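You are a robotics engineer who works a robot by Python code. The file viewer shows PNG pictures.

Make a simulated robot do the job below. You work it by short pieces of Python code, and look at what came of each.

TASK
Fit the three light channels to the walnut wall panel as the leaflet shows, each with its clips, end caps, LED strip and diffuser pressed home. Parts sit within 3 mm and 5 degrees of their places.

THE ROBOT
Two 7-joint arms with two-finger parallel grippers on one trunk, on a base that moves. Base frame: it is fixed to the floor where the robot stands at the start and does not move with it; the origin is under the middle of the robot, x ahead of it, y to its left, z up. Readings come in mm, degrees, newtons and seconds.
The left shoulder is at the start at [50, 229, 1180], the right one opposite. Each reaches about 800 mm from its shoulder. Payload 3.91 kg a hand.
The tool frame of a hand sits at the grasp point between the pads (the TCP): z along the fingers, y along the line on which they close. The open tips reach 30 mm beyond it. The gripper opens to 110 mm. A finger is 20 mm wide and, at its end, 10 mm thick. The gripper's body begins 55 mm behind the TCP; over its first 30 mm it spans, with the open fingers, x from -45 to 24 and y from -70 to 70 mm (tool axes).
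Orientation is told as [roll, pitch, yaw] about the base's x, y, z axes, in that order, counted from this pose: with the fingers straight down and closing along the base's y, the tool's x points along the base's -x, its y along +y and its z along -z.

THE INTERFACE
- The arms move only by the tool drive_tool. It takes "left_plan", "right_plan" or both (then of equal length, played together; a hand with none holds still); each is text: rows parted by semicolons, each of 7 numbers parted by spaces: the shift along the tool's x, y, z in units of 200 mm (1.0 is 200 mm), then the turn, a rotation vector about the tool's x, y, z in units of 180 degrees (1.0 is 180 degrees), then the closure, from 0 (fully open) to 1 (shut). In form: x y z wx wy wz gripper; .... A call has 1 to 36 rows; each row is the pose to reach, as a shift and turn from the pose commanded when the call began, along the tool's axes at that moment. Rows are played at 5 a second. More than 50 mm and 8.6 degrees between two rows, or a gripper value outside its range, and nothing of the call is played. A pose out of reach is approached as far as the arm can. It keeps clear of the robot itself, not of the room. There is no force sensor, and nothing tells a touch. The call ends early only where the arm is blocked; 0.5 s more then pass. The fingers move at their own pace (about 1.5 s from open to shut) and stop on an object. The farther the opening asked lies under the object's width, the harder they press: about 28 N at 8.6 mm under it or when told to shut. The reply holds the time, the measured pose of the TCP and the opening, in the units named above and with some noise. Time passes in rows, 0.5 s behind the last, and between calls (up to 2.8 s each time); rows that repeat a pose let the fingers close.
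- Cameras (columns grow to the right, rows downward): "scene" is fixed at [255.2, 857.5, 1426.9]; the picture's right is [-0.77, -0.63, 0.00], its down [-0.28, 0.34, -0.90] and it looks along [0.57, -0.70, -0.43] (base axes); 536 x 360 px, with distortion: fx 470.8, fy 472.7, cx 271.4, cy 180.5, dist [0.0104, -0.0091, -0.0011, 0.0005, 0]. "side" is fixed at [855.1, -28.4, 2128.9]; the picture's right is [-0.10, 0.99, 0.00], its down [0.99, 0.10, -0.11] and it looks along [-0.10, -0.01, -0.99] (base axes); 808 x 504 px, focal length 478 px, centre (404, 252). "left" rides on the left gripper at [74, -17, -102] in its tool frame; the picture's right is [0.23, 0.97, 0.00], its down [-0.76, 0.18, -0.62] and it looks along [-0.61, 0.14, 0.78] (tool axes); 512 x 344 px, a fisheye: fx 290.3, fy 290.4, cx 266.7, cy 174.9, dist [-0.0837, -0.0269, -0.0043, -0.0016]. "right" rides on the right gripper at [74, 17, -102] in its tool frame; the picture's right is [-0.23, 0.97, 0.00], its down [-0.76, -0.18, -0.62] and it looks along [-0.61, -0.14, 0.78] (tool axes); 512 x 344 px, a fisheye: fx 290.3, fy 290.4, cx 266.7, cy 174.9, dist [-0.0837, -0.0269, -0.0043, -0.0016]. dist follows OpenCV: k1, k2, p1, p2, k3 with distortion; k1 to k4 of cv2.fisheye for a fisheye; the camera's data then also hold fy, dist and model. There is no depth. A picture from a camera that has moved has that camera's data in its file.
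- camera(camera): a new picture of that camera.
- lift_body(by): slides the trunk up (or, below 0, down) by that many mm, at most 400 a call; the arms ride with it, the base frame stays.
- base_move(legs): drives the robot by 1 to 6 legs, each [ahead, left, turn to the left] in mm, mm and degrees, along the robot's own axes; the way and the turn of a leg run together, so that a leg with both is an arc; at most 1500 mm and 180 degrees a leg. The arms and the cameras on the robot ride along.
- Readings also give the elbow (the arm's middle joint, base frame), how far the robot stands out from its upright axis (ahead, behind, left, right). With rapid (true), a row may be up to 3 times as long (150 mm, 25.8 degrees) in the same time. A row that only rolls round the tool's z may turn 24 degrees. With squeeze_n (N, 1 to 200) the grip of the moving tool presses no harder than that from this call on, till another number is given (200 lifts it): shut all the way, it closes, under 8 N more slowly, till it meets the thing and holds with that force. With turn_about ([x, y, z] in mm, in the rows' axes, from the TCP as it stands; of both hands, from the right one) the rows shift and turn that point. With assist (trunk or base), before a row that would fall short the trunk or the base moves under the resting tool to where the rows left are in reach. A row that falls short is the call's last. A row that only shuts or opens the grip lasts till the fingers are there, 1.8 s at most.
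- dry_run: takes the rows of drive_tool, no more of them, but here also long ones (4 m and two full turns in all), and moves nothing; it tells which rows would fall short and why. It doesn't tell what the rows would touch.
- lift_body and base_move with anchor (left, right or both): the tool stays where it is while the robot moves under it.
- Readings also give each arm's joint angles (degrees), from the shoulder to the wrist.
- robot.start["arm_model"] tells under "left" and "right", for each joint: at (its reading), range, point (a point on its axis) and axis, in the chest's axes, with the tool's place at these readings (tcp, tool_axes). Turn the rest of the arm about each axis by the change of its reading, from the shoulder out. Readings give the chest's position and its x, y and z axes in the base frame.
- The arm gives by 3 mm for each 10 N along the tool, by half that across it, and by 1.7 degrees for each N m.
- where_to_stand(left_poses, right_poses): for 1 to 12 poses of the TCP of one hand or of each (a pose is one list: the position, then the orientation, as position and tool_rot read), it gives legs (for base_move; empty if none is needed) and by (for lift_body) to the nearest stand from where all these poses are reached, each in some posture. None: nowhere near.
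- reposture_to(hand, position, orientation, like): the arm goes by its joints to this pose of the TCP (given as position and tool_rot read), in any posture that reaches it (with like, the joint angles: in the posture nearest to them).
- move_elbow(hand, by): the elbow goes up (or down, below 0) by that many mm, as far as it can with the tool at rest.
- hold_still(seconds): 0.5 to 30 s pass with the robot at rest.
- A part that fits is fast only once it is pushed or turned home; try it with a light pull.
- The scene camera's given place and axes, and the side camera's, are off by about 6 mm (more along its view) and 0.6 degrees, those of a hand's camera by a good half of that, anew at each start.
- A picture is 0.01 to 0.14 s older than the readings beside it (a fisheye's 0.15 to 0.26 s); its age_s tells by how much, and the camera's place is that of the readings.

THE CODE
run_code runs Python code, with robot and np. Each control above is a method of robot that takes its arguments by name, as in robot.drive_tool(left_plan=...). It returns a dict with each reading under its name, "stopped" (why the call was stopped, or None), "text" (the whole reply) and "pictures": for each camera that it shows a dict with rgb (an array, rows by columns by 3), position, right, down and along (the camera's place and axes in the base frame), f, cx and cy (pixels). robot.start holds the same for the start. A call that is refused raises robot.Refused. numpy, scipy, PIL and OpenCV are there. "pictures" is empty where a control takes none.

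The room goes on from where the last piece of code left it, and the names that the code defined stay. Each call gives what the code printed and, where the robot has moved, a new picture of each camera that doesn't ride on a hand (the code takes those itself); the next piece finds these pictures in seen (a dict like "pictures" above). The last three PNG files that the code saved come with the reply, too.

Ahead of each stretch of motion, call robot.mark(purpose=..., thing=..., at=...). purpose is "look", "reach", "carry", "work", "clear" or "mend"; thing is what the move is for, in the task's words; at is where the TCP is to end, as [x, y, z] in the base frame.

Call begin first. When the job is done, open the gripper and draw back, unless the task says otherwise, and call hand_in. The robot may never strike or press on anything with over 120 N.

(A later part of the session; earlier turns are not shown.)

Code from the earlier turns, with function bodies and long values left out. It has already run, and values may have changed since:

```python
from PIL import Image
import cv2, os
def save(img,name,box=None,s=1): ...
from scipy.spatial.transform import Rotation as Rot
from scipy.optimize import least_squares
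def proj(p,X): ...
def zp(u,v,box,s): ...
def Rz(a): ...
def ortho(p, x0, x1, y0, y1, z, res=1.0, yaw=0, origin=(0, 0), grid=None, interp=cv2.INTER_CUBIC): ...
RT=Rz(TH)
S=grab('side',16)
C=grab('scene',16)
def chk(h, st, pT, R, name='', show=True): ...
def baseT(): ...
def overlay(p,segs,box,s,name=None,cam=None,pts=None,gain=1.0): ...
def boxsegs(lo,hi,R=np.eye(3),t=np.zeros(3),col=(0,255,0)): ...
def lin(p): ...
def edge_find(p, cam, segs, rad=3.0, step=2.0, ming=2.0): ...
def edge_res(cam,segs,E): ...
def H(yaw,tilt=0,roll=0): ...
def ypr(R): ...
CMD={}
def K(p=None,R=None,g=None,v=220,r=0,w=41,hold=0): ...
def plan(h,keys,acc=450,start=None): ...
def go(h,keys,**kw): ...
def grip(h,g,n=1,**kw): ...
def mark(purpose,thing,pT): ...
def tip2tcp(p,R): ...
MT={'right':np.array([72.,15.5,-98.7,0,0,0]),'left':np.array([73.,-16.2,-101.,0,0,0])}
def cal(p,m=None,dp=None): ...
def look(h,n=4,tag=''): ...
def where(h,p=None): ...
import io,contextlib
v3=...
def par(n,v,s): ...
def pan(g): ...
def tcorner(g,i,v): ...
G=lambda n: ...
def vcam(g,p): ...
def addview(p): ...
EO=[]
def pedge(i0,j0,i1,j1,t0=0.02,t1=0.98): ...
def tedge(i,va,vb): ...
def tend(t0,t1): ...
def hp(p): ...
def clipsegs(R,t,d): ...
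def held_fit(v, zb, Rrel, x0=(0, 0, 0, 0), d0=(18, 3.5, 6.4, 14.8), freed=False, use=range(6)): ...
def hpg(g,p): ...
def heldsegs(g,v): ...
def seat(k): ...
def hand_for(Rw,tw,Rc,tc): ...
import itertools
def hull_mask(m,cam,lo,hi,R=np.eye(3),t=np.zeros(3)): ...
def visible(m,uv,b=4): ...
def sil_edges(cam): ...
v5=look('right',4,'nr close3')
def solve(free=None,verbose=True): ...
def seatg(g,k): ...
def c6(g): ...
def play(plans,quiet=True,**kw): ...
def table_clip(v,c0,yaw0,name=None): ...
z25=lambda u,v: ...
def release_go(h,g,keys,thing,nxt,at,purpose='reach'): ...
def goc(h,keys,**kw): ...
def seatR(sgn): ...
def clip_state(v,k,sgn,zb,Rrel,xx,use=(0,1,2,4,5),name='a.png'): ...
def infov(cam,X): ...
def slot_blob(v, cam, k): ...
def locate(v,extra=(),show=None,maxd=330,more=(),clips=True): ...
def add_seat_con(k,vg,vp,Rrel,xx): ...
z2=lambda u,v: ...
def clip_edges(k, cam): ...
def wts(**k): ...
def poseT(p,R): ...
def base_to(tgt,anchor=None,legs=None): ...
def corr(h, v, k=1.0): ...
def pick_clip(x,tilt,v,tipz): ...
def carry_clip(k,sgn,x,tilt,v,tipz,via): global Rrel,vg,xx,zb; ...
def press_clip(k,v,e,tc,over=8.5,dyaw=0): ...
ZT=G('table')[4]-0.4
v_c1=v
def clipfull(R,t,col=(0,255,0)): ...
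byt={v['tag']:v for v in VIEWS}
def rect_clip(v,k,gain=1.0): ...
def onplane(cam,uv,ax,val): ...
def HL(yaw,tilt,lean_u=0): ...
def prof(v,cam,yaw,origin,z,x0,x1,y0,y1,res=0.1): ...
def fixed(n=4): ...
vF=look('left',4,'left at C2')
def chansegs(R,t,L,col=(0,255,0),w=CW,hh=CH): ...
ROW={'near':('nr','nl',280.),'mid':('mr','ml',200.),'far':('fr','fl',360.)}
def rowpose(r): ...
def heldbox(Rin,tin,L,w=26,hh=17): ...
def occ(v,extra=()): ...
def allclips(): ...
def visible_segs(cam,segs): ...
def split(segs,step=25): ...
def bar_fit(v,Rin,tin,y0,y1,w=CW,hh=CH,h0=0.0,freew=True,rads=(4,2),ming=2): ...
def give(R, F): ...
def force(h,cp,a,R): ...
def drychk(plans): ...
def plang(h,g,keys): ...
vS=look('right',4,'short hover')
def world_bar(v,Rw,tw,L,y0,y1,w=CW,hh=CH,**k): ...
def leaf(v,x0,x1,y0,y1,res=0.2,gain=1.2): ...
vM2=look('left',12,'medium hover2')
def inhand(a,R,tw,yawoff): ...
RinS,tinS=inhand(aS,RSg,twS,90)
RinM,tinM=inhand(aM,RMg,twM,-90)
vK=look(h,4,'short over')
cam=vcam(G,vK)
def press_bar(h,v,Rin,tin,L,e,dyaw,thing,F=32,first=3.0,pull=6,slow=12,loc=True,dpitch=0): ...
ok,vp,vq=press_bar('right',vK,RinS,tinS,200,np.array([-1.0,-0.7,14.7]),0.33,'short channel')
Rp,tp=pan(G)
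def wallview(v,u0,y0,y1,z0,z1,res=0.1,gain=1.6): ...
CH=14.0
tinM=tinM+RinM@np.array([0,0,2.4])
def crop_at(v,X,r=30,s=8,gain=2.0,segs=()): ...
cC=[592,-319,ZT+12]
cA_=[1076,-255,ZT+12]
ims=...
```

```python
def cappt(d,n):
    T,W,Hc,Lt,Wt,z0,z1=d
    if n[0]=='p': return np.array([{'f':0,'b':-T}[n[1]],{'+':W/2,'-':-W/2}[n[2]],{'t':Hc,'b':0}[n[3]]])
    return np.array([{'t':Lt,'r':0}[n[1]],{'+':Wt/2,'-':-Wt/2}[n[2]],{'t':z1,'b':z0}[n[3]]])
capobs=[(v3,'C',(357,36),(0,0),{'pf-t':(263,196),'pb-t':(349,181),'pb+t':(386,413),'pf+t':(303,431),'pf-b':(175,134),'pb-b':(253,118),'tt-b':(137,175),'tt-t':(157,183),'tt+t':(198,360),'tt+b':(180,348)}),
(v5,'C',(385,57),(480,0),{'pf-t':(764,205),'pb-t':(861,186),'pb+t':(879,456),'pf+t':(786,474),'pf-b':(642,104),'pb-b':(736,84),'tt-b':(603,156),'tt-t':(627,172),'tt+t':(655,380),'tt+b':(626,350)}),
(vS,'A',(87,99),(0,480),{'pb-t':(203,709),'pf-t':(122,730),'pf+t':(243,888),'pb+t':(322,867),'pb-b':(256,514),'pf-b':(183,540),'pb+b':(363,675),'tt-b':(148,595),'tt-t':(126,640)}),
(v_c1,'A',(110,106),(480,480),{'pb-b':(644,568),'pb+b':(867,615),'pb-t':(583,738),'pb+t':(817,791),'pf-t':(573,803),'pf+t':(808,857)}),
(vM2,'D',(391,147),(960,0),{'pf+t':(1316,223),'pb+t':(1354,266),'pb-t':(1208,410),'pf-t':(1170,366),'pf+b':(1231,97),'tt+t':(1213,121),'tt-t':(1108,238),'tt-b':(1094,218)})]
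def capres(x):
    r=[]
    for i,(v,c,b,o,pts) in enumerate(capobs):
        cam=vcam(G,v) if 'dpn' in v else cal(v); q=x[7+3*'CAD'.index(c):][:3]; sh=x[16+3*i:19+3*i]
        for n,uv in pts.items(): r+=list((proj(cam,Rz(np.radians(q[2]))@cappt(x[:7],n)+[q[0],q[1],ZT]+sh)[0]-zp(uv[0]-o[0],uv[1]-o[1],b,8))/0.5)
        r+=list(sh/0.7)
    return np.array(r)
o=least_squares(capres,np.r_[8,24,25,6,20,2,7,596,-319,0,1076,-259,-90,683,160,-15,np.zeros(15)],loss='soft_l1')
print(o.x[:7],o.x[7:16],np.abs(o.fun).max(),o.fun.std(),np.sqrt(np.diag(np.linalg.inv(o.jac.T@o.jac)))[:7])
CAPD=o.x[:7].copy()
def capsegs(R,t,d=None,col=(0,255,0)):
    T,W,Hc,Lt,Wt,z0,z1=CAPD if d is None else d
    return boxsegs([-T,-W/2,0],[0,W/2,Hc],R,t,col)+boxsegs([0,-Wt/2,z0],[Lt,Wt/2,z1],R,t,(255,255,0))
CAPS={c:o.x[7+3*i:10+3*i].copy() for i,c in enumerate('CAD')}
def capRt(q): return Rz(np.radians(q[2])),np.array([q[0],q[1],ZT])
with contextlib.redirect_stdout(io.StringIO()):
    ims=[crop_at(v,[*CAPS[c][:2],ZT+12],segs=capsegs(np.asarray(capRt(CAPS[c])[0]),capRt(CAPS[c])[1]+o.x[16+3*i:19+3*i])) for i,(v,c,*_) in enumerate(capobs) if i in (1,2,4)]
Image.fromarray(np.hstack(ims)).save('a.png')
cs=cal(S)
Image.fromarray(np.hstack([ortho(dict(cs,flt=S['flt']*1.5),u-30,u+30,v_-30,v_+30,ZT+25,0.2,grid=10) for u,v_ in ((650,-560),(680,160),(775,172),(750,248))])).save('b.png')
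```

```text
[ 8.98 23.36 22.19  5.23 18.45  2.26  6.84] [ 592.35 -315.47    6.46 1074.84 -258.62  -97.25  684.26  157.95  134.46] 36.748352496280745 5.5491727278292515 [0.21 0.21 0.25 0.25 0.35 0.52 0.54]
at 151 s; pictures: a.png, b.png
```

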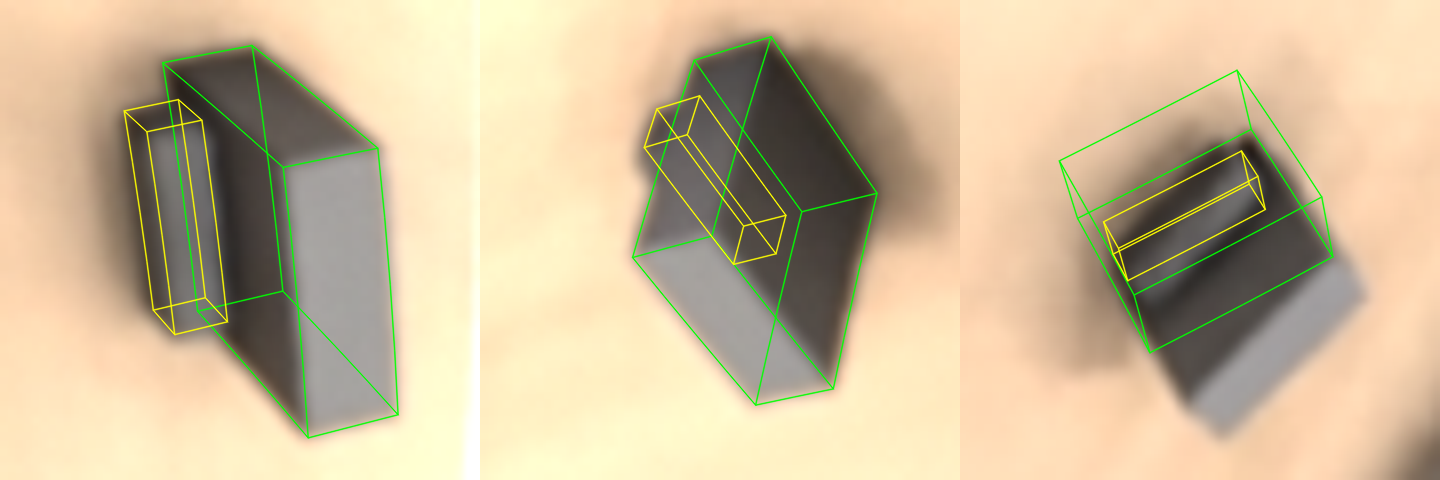

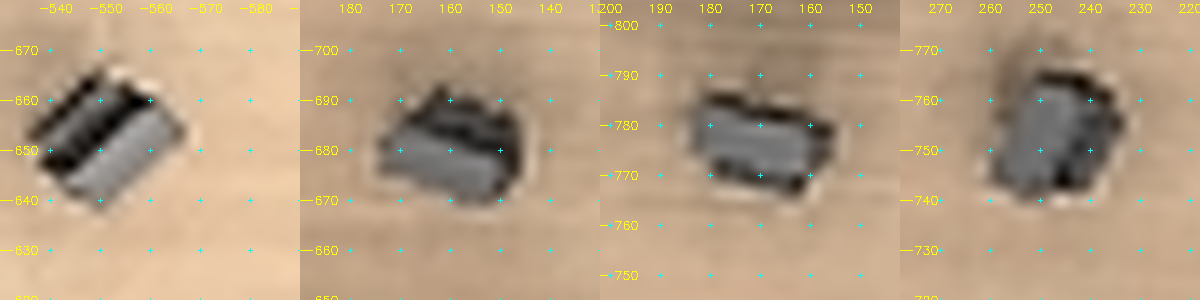

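```python
v_,c_,b_,o_,pts=capobs[4]; capobs[4]=(v_,c_,b_,o_,{k_.replace('+','#').replace('-','+').replace('#','-'):uv for k_,uv in pts.items()})
o=least_squares(capres,np.r_[9,24,22,5.5,19,2,7,592,-315,6,1075,-259,-97,683,158,-18,np.zeros(15)],loss='soft_l1')
print(o.x[:7],o.x[7:16],np.abs(o.fun).max(),o.fun.std(),o.x[16:])
CAPD=o.x[:7].copy(); CAPS={c:o.x[7+3*i:10+3*i].copy() for i,c in enumerate('CAD')}
CAPS['B']=np.array([654.5,-551.5,42.]); CAPS['E']=np.array([774.5,170.5,165.]); CAPS['F']=np.array([752.,246.,-105.])
with contextlib.redirect_stdout(io.StringIO()):
    ims=[crop_at(vM2,[*CAPS['D'][:2],ZT+12],segs=capsegs(*capRt(CAPS['D'])))]+[crop_at(vF,[*CAPS[c][:2],ZT+12],r=15,s=16,segs=capsegs(*capRt(CAPS[c]))) for c in 'EF']
Image.fromarray(np.hstack(ims)).save('a.png')
st=tuple(baseT())+(1182,)
for lean in (0,6,9):
    R=Rz(np.radians(-7.2))@HL(90,0,lean); chk('right',st,tip2tcp([1075.3,-255,ZT+5],R),RT@R,'cA lean%d'%lean)
```

```text
[ 9.13 23.33 22.06  5.62 18.35  2.81  7.39] [ 592.3  -315.52    6.18 1074.79 -258.67  -97.46  680.16  160.57  -20.46] 2.026773172633966 0.708352640555924 [-0.03 -0.06  0.06  0.03  0.06  0.15 -0.19 -0.03 -0.26  0.19  0.03 -0.29 -0.   -0.    0.05]
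cA lean0 d=605 psi -140 140 48 q@ 90 [ 79.  24. -88.  24. -92.  80. 126.] elbowT [ 806. -378. 1128.]
cA lean6 d=584 psi -140 140 49 q@ 90 [ 78.  32. -88.  42. -98.  76. 136.] elbowT [ 808. -419. 1127.]
cA lean9 d=574 psi -140 135 47 q@ 90 [  78.   34.  -88.   48. -102.   74.  141.] elbowT [ 808. -432. 1126.]
at 151 s; pictures: a.png
```

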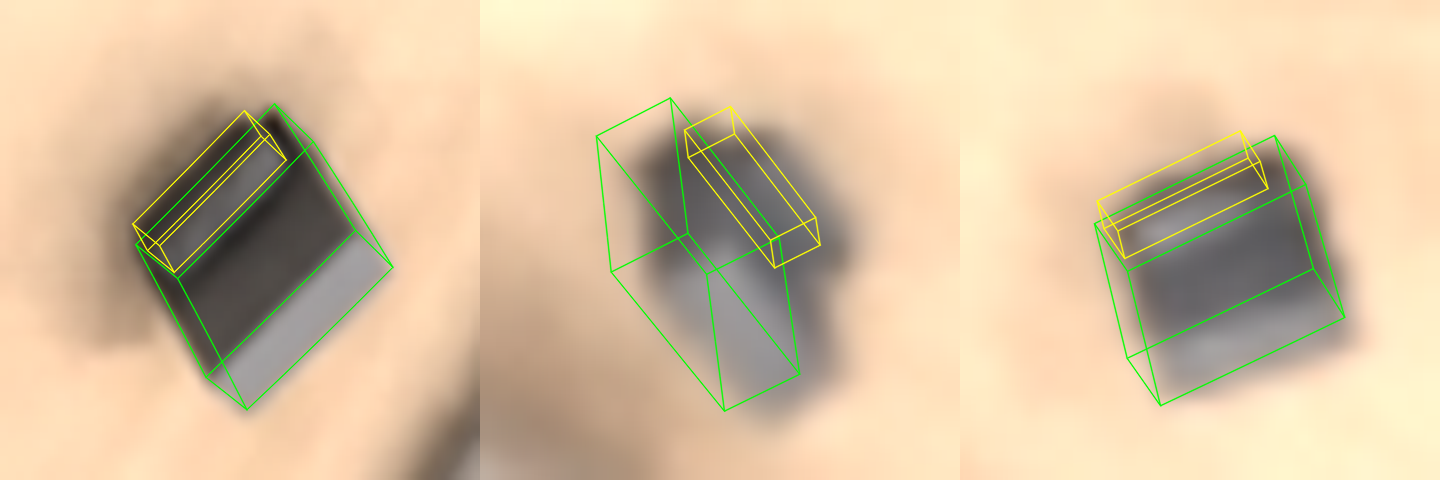

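```python
CAPD=np.array([9.2,23.6,22.0,5.8,18.8,2.6,7.4])
def cap_grasp(q,tilt,tipz=5.0,xoff=-3.0):
    # camera on the tongue side
    R=H(q[2]+180,tilt); Rc_,t=capRt(q); return tip2tcp(t+Rc_@np.array([xoff,0,tipz]),R),R
pA,RA=cap_grasp(CAPS['A'],16)
a=CMD['right'][0]
pr=plang('right',42,[K(a+[0,18,55],None,v=140,r=40),K([930,-345,985],H(-170,15),r=70),K(pA+[-35,-18,65],H(-255,16),r=40),K(pA-42*RA[:,2],RA,g=44,hold=2)])
Rw,tw=rowpose('near'); ptM,RtM=hand_for(Rw,tw,RinM,tinM); al=CMD['left'][0]; print(ptM,ypr(RtM))
pl=plan('left',[K(al+[0,0,85],None,v=130,r=55),K(ptM+[10,20,62],RtM,v=170,r=45),K(ptM+[0,0,14],None,v=90,hold=2)])
pl=[(CMD['left'][0],CMD['left'][1],0)]*4+pl
drychk({'right':pr,'left':pl}); print(len(pr),len(pl))
mark('clear','short channel',a); grip('right',42)
mark('carry','medium channel',ptM); play({'right':pr,'left':pl})
vAh=look('right',4,'capA hover'); where('right',vAh); vN=look('left',4,'medium over'); where('left',vN)
h='left'; a,R=locate(vN,heldbox(RinM,tinM,280),clips=False)
cam=vcam(G,vN); seated=chansegs(*rowpose('far'),360,(0,255,255))+chansegs(*rowpose('mid'),200,(0,255,255))
overlay(vN,visible_segs(cam,split(allclips()+seated+chansegs(R@RinM,a+R@tinM,280,(255,255,0)))),(0,0,512,250),2.8,'a.png',cam=cam,gain=1.3)
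save(crop_at(vAh,[*CAPS['A'][:2],ZT+12],r=40,s=6,gain=1.5,segs=capsegs(*capRt(CAPS['A']))),'b.png')
```

```text
[ 683.57 -224.37  909.37] [89.41 -0.02  0.12]
DRY right hand would fall short: row 25 (row 25: the arm is stretched; short by 12.0 mm and 312.0 degrees; another posture of the arm reaches the last pose; with assist the robot looks for a place from which the rows are in reach)
Traceback (most recent call last):
  File "code82", line 12, in <module>
    drychk({'right':pr,'left':pl}); print(len(pr),len(pl))
    ~~~~~~^^^^^^^^^^^^^^^^^^^^^^^^
  File "code73", line 14, in drychk
    if not t.startswith('every row'): print('DRY',t); raise RuntimeError('dry')
                                                      ^^^^^^^^^^^^^^^^^^^^^^^^^
RuntimeError: dry
at 151 s; pictures: scene, side
```

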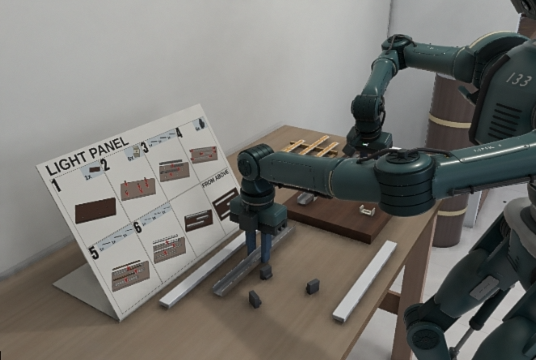

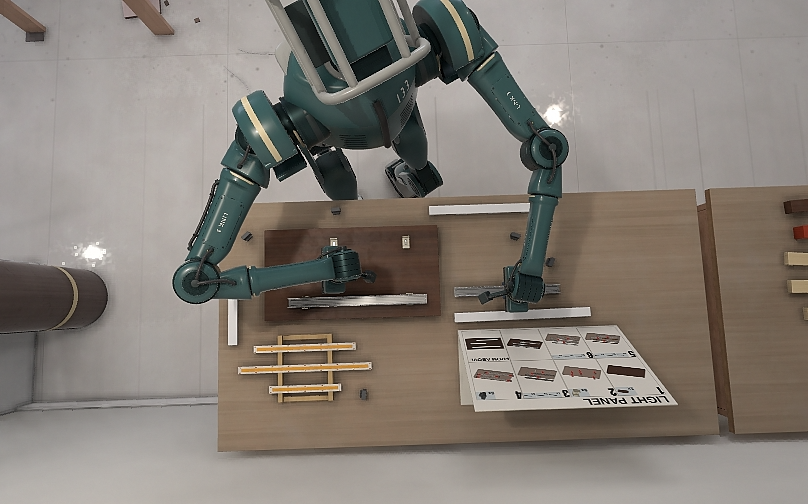

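```python
def rows_txt(h,out,start=None):
    p0,Rs=start or CMD[h]; s=[]; prev=np.zeros(3)
    for p,R,g in out:
        d=Rs.T@(p-p0)/200; w=Rot.from_matrix(Rs.T@R).as_rotvec()/np.pi; n=np.linalg.norm(w)
        if n>0.2:
            alt=w*(n-2)/n
            if np.linalg.norm(alt-prev)<np.linalg.norm(w-prev): w=alt
        prev=w
        s.append(' '.join('%.5f'%x for x in (*d,*w,np.clip(1-g/110,0,1))))
    return '; '.join(s)
drychk({'right':pr,'left':pl}); print(len(pr),len(pl))
mark('clear','short channel',a); grip('right',42)
mark('carry','medium channel',ptM); play({'right':pr,'left':pl})
vAh=look('right',4,'capA hover'); where('right',vAh); vN=look('left',4,'medium over'); where('left',vN)
h='left'; a,R=locate(vN,heldbox(RinM,tinM,280),clips=False)
cam=vcam(G,vN); seated=chansegs(*rowpose('far'),360,(0,255,255))+chansegs(*rowpose('mid'),200,(0,255,255))
overlay(vN,visible_segs(cam,split(allclips()+seated+chansegs(R@RinM,a+R@tinM,280,(255,255,0)))),(0,0,512,250),2.8,'a.png',cam=cam,gain=1.3)
save(crop_at(vAh,[*CAPS['A'][:2],ZT+12],r=40,s=6,gain=1.5,segs=capsegs(*capRt(CAPS['A']))),'b.png')
```

```text
28 23
right at [1071.58 -274.    924.37] [82.28 15.8  -0.07] | minus cmd [-1.02  1.37 -0.28] [-0.21 -0.04 -0.28] gap 43.7 q [ 85.  42. -98.  48. -72.  69. 128.] elbow [ 808. -470. 1162.] chest z 1183.5 t 158.3
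left at [ 682.38 -224.31  922.53] [89.22 -0.02  0.11] | minus cmd [-1.18  0.06 -0.84] [-0.01 -0.01 -0.18] gap 23.0 q [ 82. -11. -96.  92. -98.  85. -16.] elbow [ 585.   60. 1139.] chest z 1183.5 t 158.3
dp40 [ 0.91 -0.01  1.06  0.   -0.    0.01] +- [0.21 0.6  0.26 0.06 0.05 0.06]
  pts [] edges [(15, 0.19, 0.19), (11, 0.28, 0.13), (17, -0.26, 0.18)]
capA hover box (np.int64(226), np.int64(58), np.int64(306), np.int64(138)) cam [1043. -367. 1002.]
at 158 s; pictures: scene, side, a.png, b.png
```

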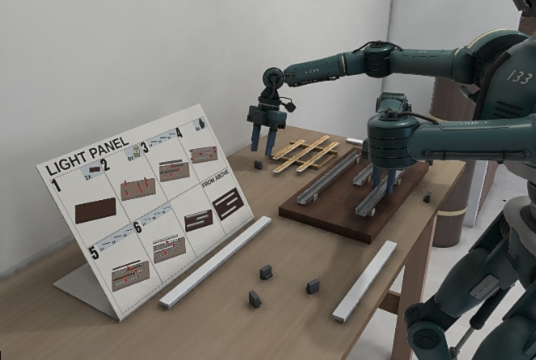

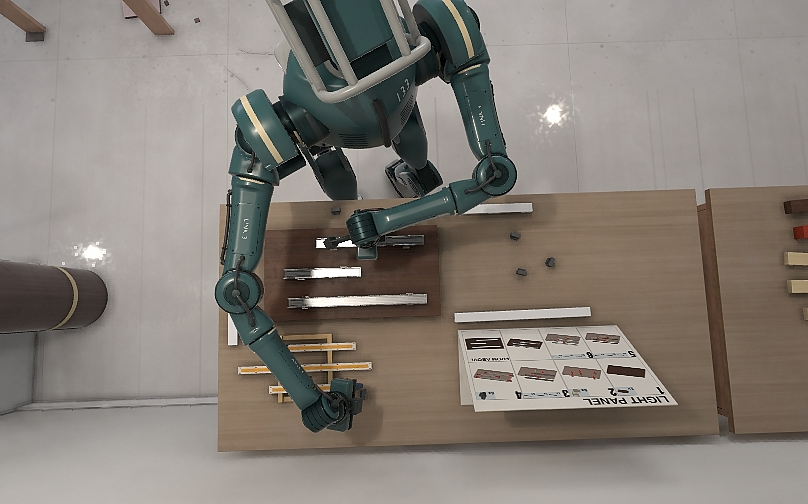

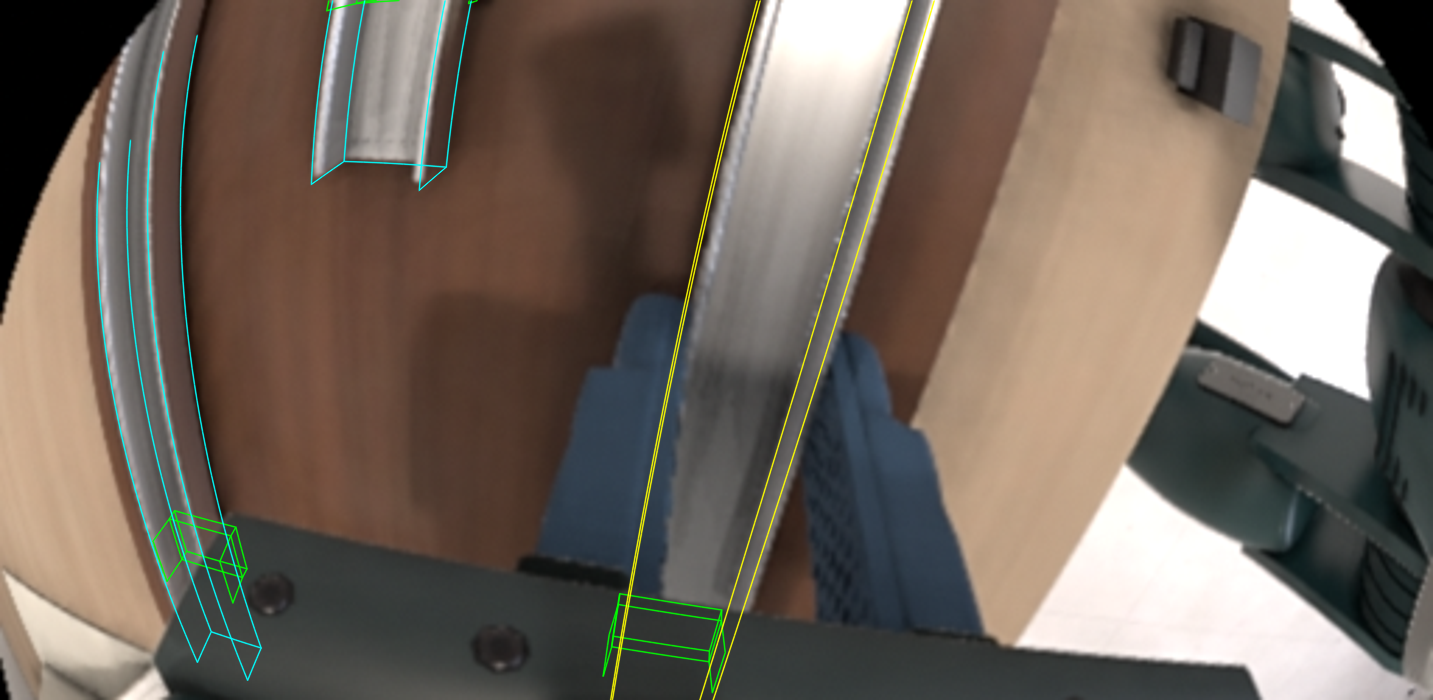

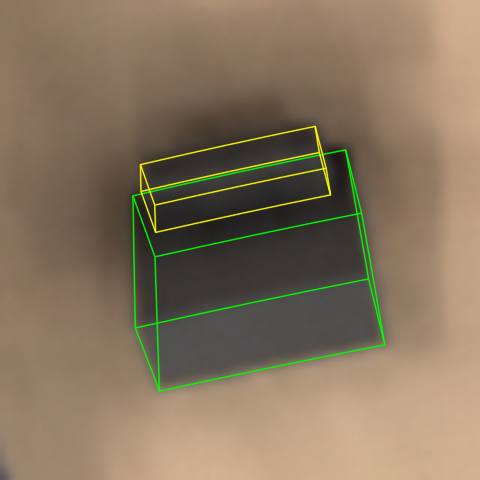

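```python
def rowg(g,r):
    a,b,L=ROW[r]; return pan(g)[0],(seatg(g,a)+seatg(g,b))/2+[0,0,4.0]
def row_edges(r,y0=None,y1=None,hh=14.0,w=24.4):
    L=ROW[r][2]
    def fn(g):
        R,t=rowg(g,r); return [(R@np.array([sx*w/2,-L/2+3 if y0 is None else y0,hh])+t,R@np.array([sx*w/2,L/2-3 if y1 is None else y1,hh])+t) for sx in (1,-1)]
    return fn
a,R=locate(vN,heldbox(RinM,tinM,280),clips=False,more=[row_edges('mid',66,97),row_edges('far',-20,90)])
Ri,ti=bar_fit(vN,RinM,tinM,-60,-14)
def held_fn(v,Rin,tin,y0,y1,nm):
    par(nm,[0,0,24.4],np.array([0.12,0.5,0.4])); cy=(Rin.T@(MT[v['hand']][:3]-tin))[0]
    def fn(g):
        a,R=hpg(g,v); q=g(nm); Rw=R@Rin@Rz(np.radians(q[1])); t=a+R@tin+R@Rin@np.array([q[0],0,0])
        return [(Rw@np.array([sx*q[2]/2,y0,0 if sx*cy>12 else CH])+t,Rw@np.array([sx*q[2]/2,y1,0 if sx*cy>12 else CH])+t) for sx in (1,-1)]
    return fn
fn=held_fn(vN,RinM,tinM,-60,-14,'hM'); E=edge_find(vN,vcam(G,vN),fn(G),4,5,3); EO.append((vN,fn,E,0.6))
solve(free=['m_left',vF['dpn'],vN['dpn'],'hM'])
Ri,ti=bar_fit(vN,RinM,tinM,-60,-14); a,R=hp(vN); Rw,tw=rowpose('near')
print('chan minus seat',a+R@ti-tw,np.degrees(Rot.from_matrix(R@Ri@Rw.T).as_rotvec()))
S5,C5=fixed(6); cs=cal(S5)
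save(ortho(dict(cs,flt=S5['flt']),655,860,-480,-60,tw[2]+25,0.3,grid=20),'a.png'); print(tw,seat('nr'),seat('nl'))
```

```text
dp40 [ 1.02 -0.01  1.13 -0.02  0.02  0.03] +- [0.14 0.6  0.16 0.06 0.05 0.06]
  pts [] edges [(15, 0.17, 0.18), (11, 0.16, 0.12), (17, -0.26, 0.18), (13, 0.22, 0.21), (30, -0.12, 0.36)]
bar fit dx,dyaw,w [-1.49  0.2  23.58] n [29, 32] rms 0.31
m_left [  74.39  -17.4  -102.92   -0.16    0.2     0.51] +- [1.09 0.31 0.54 0.15 0.08 0.09]
dp36 [-0.35  0.6  -0.14  0.03  0.01 -0.01] +- [0.55 0.48 0.54 0.06 0.06 0.06]
dp40 [-0.32  0.    0.27 -0.   -0.01  0.  ] +- [0.23 0.6  0.51 0.06 0.06 0.06]
hM [-0.04  0.19 24.24] +- [0.12 0.23 0.15]
cost 115.4 n 2401
bar fit dx,dyaw,w [-0.06  0.2  23.74] n [29, 31] rms 0.32
chan minus seat [-1.55  0.06 13.43] [-0.01 -0.02  0.02]
[ 683.56 -225.63  879.06] [ 682.74 -320.8   875.06] [ 684.37 -130.46  875.06]
at 158 s; pictures: a.png
```

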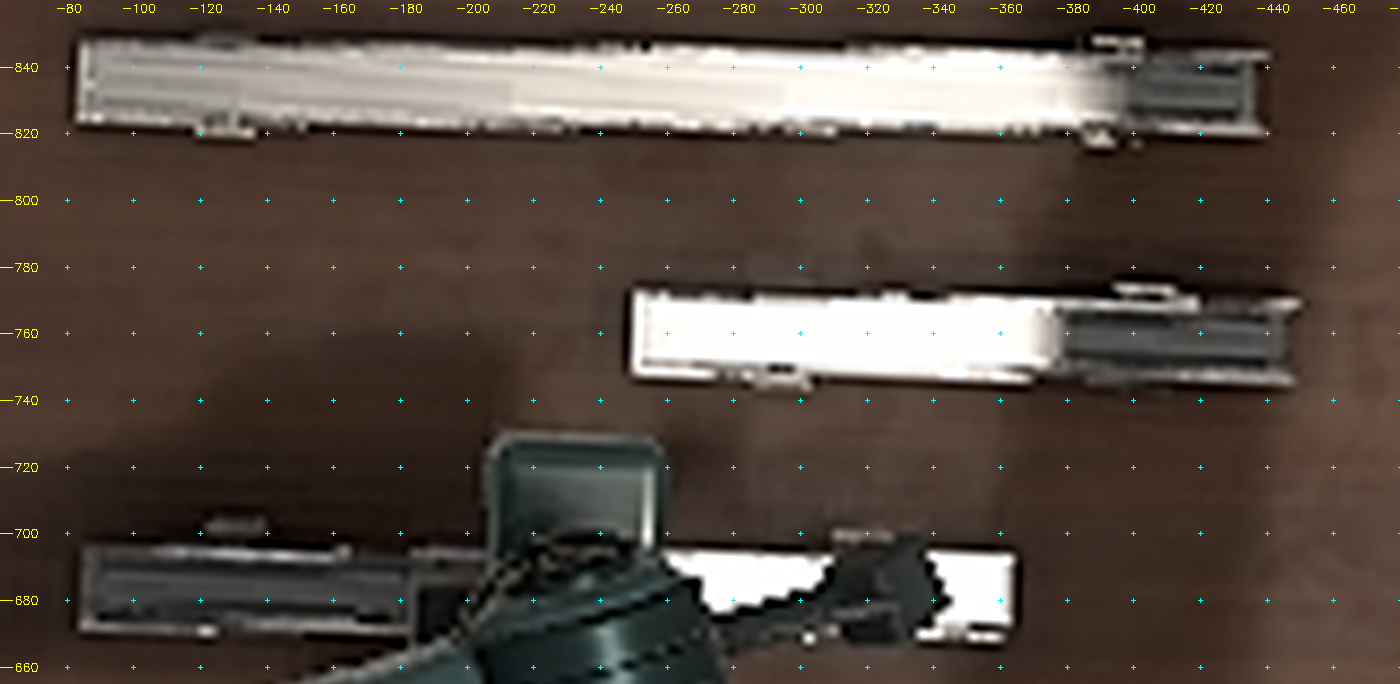

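```python
def press_bar(h,v,Rin,tin,L,e,dyaw,thing,F=32,first=3.0,pull=6,more=(),dpitch=0):
    cp,cR=corr(h,v); a,R=hp(v); R1=Rz(np.radians(dyaw))@Rot.from_euler('x',dpitch,degrees=True).as_matrix()@R; cen=a+R@tin-e; tgt=cen-R1@tin; hb=heldbox(Rin,tin,L)
    mark('work',thing,tgt)
    go(h,[K(cp(tgt+[0,0,e[2]-first*0.5]),cR(R1),v=15,r=1),K(cp(tgt),None,v=22,r=1),K(cp(tgt+give(R1,[0,0,-F])),None,v=20,hold=1)])
    vp=look(h,3,thing+' pressed'); ap,Rp_=locate(vp,hb,clips=False,more=more); f=force(h,cp,ap,Rp_); print('pressed: minus target',ap-tgt,'force',f)
    if (ap-tgt)[2]>2.0 or f[2]>-18: print('CHECK'); return False,vp,None
    go(h,[K(cp(ap+give(Rp_,[0,0,pull])),None,v=25,hold=2)])
    vq=look(h,3,thing+' pulled'); aq,Rq=locate(vq,hb,clips=False,more=more); print('rise',aq-ap,'force',force(h,cp,aq,Rq))
    return (aq-ap)[2]<0.6,vp,vq
ok,vp,vq=press_bar('left',vN,RinM,tinM,280,np.array([-1.55,0.1,13.4]),0,'medium channel',F=30,more=[row_edges('mid',66,97),row_edges('far',-20,90)]); print(ok)
S5,C5=fixed(6); cs=cal(S5)
save(ortho(dict(cs,flt=S5['flt']),655,720,-400,-60,893,0.3,grid=20),'a.png')
save(C5['rgb'],'b.png',(280,140,430,240),7)
```

```text
dp41 [-0.48  0.01 -0.58  0.   -0.01  0.  ] +- [0.13 0.6  0.14 0.06 0.05 0.06]
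  pts [] edges [(14, 0.33, 0.18), (11, 0.06, 0.16), (16, 0.01, 0.18), (14, -0.1, 0.29), (28, -0.15, 0.36)]
pressed: minus target [ 0.05 -1.55 -0.69] force [ -0.33  10.36 -27.7 ]
dp42 [-1.06  0.01 -0.37  0.   -0.01 -0.01] +- [0.13 0.6  0.14 0.06 0.05 0.06]
  pts [] edges [(14, 0.37, 0.18), (11, -0.01, 0.1), (16, 0.02, 0.18), (14, -0.13, 0.29), (28, -0.15, 0.36)]
rise [0.05 0.45 0.  ] force [-0.35 -2.98  5.99]
True
at 161 s; pictures: scene, side, a.png, b.png
```

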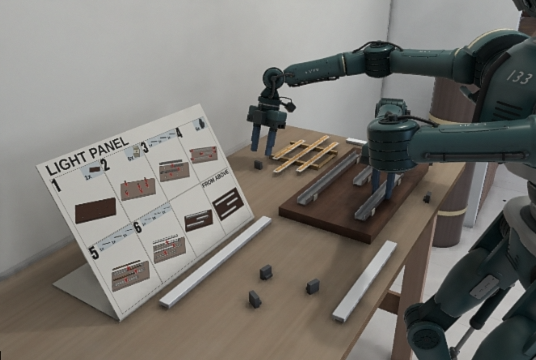

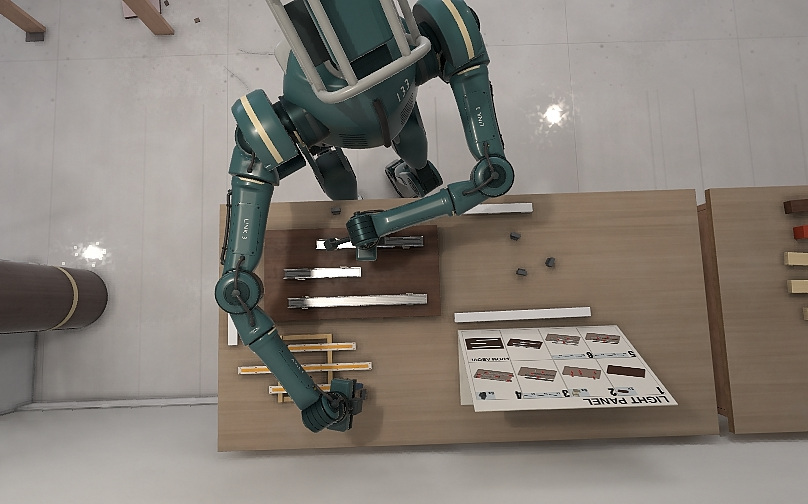

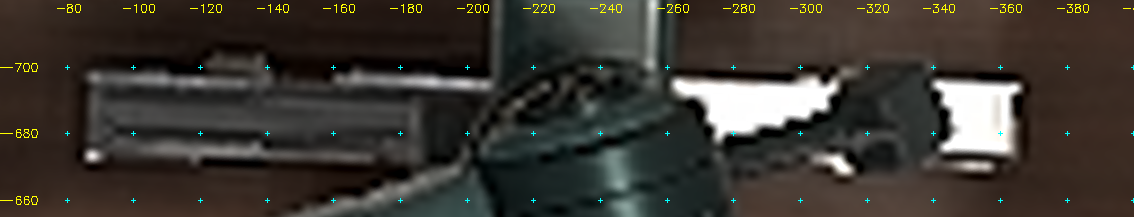

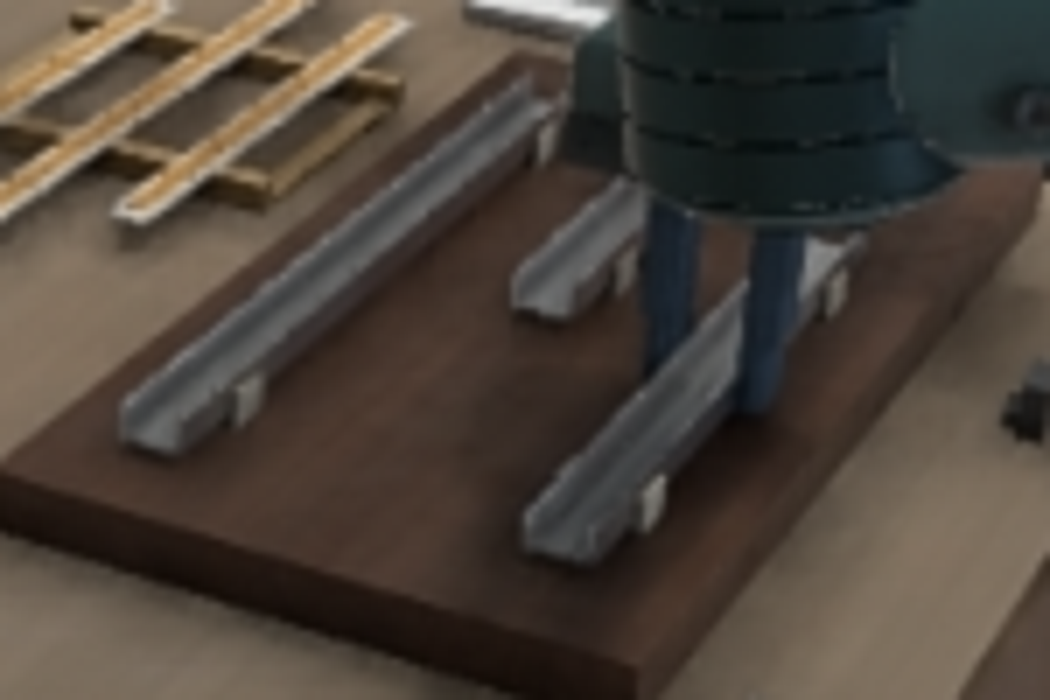

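```python
def captop(R,t,held=False):
    T,W,Hc=CAPD[:3]; P=lambda *p:R@np.array(p,float)+t; m=2.5 if held else 1.2
    s=[(P(0,-W/2+m,Hc),P(0,W/2-m,Hc)),(P(-T,-W/2+m,Hc),P(-T,W/2-m,Hc))]
    if not held: s+=[(P(-T+1,sy*W/2,Hc),P(-1,sy*W/2,Hc)) for sy in (1,-1)]
    return s
def table_cap(v,q0,rng=5,name=None):
    cam=vcam(G,v) if 'dpn' in v else cal(v); img=lin(v); feat=img[:,:,0]-img[:,:,2]; best=None; T,W,Hc=CAPD[:3]
    # coarse: the outline of a colourless block on the brown table
    c=proj(cam,[q0[0],q0[1],ZT+11])[0].astype(int); x0,y0=max(c[0]-55,0),max(c[1]-55,0); sub=(feat/np.maximum(img.mean(2),10))[y0:c[1]+55,x0:c[0]+55]
    for st_,rg,ar in ((1.5,rng,(-8,-4,0,4,8)),(0.5,1.0,(-2,0,2))):
        qc=np.array(q0,float) if best is None else best[1]
        for dx in np.arange(-rg,rg+.01,st_):
            for dy in np.arange(-rg,rg+.01,st_):
                for da in ar:
                    q=qc+[dx,dy,da]; R,t=capRt(q); m=np.zeros(sub.shape,np.uint8)
                    for lo,hi in (([-T,-W/2,0],[0,W/2,Hc]),([0,-CAPD[4]/2,CAPD[5]],[CAPD[3],CAPD[4]/2,CAPD[6]])):
                        pts=np.array(list(itertools.product(*zip(lo,hi))))@R.T+t; cv2.fillConvexPoly(m,cv2.convexHull(np.round((proj(cam,pts)-[x0,y0])*8).astype(np.int32)),1,8,3)
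                    s=((0.2-sub)*m).sum()
                    if best is None or s>best[0]: best=(s,q)
    q=best[1]
    for rad in (2.5,1.5):
        E=edge_find(v,cam,captop(*capRt(q)),rad,1.5,1.5); q=least_squares(lambda q:edge_res(cam,captop(*capRt(q)),E),q,loss='soft_l1',f_scale=0.3).x
    r=edge_res(cam,captop(*capRt(q)),E); print('cap',q,'coarse',best[1],[round(float(np.mean([a for a,e in zip(r,E) if e[0]==i] or [np.nan])),2) for i in range(4)])
    with contextlib.redirect_stdout(io.StringIO()): im=crop_at(v,[q[0],q[1],ZT+11],r=36,s=6,gain=1.5,segs=capsegs(*capRt(q)))
    return q,im
def cap_grasp(q,tilt,tipz=None,margin=1.4):
    t_=np.radians(tilt); tipz=tipz or 2.4+10*abs(np.sin(t_))
    xoff=-(margin+(10/np.cos(t_)+(14-tipz)*np.tan(t_) if tilt>0 else 10*np.cos(t_)))
    R=H(q[2]+180,tilt); Rc_,t=capRt(q); return tip2tcp(t+Rc_@np.array([xoff,0,tipz]),R),R
qA,imA=table_cap(vAh,CAPS['A'])
CAPS['F']=np.array([751.5,247.5,-105.]); pF,RF=cap_grasp(CAPS['F'],0); al=CMD['left'][0]
release_go('left',42,[K(al+[0,0,65],None,v=140,r=45),K(pF+[-10,-50,75],RF,r=50),K(pF+[0,0,45],None,g=44,v=150,hold=2)],'medium channel','end cap',pF)
vFh=look('left',4,'capF hover'); where('left',vFh); qF,imF=table_cap(vFh,CAPS['F'])
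Image.fromarray(np.hstack([imA,imF])).save('a.png'); save(vFh['rgb'],'b.png',None,2)
```

```text
cap [1074.61 -259.01  -97.03] coarse [1074.29 -258.17  -99.46] [-0.33, 0.37, 0.21, -0.3]
left at [753.83 258.05 926.69] [74.9  -0.03  0.12] | minus cmd [-0.62 -0.46 -1.15] [-0.    0.12 -0.1 ] gap 44.3 q [  84.   32.  -91.   62.  -93.   83. -103.] elbow [ 454.  247. 1152.] chest z 1184.0 t 165.1
cap [ 749.76  247.54 -118.96] coarse [ 750.  248. -115.] [-0.37, 1.1, -0.07, 0.03]
at 165 s; pictures: scene, side, a.png, b.png
```

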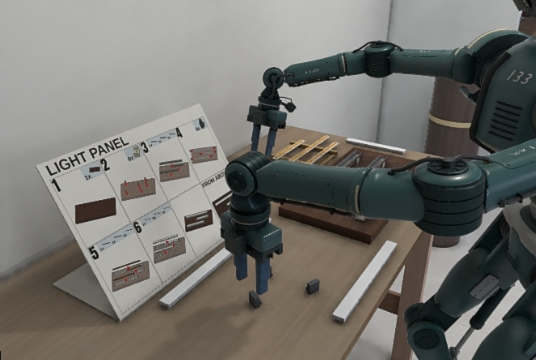

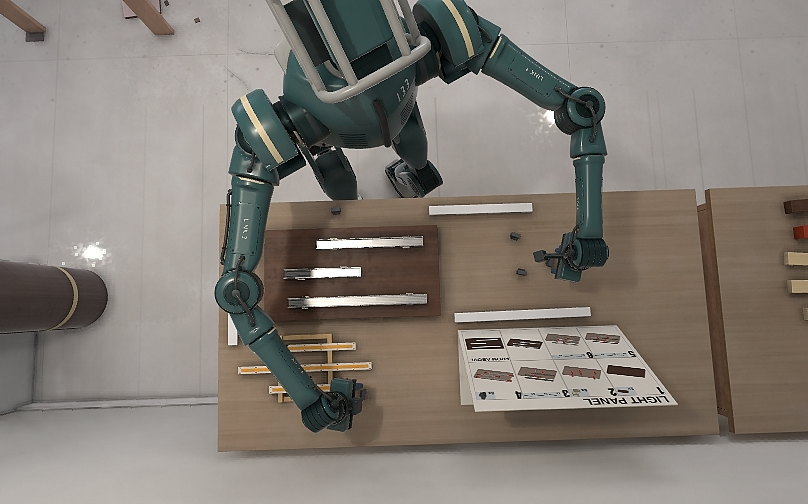

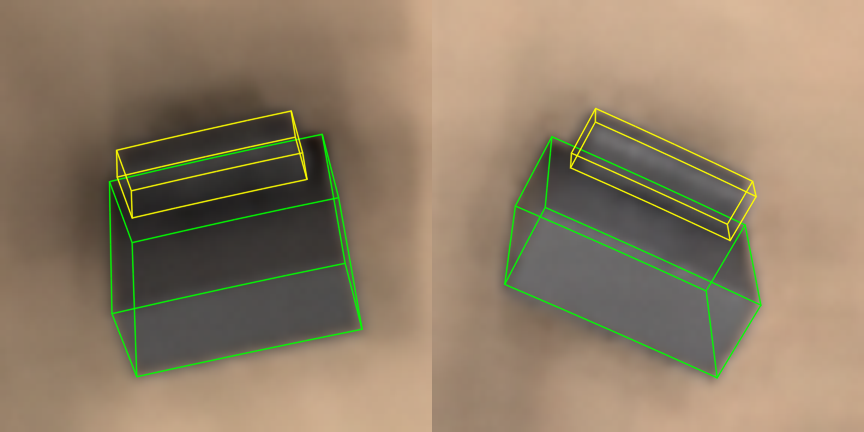

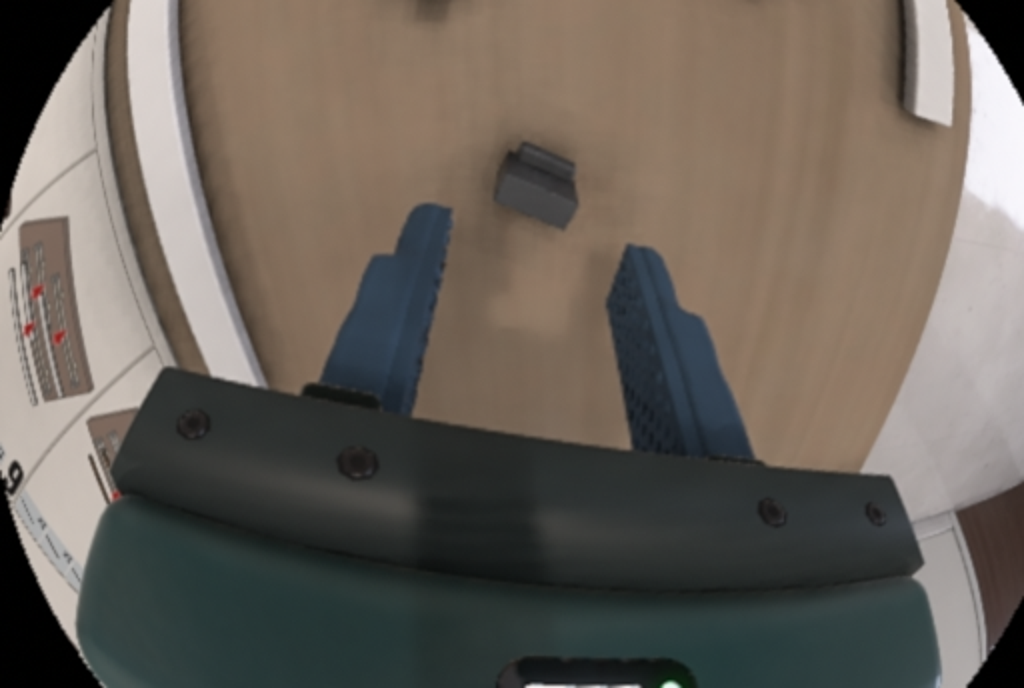

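```python
import inspect
s_,c_=fixed(4)
im=ortho(dict(cal(s_),flt=s_['flt']),540,1240,-660,440,865,0.8,grid=50); save(im,'a.png')
save(np.clip(c_['flt'],0,255).astype(np.uint8),'b.png',s=2.5)
im=np.hstack([overlay(v,capsegs(*capRt(q)),(0,0,512,344),1.7,cam=cal(v)) for v,q in ((vFh,qF),(vAh,qA))]); save(im,'c.png')
print(CAPD,qA,qF)
```

```text
[ 9.2 23.6 22.   5.8 18.8  2.6  7.4] [1074.61 -259.01  -97.03] [ 749.76  247.54 -118.96]
at 165 s; pictures: a.png, b.png, c.png
```

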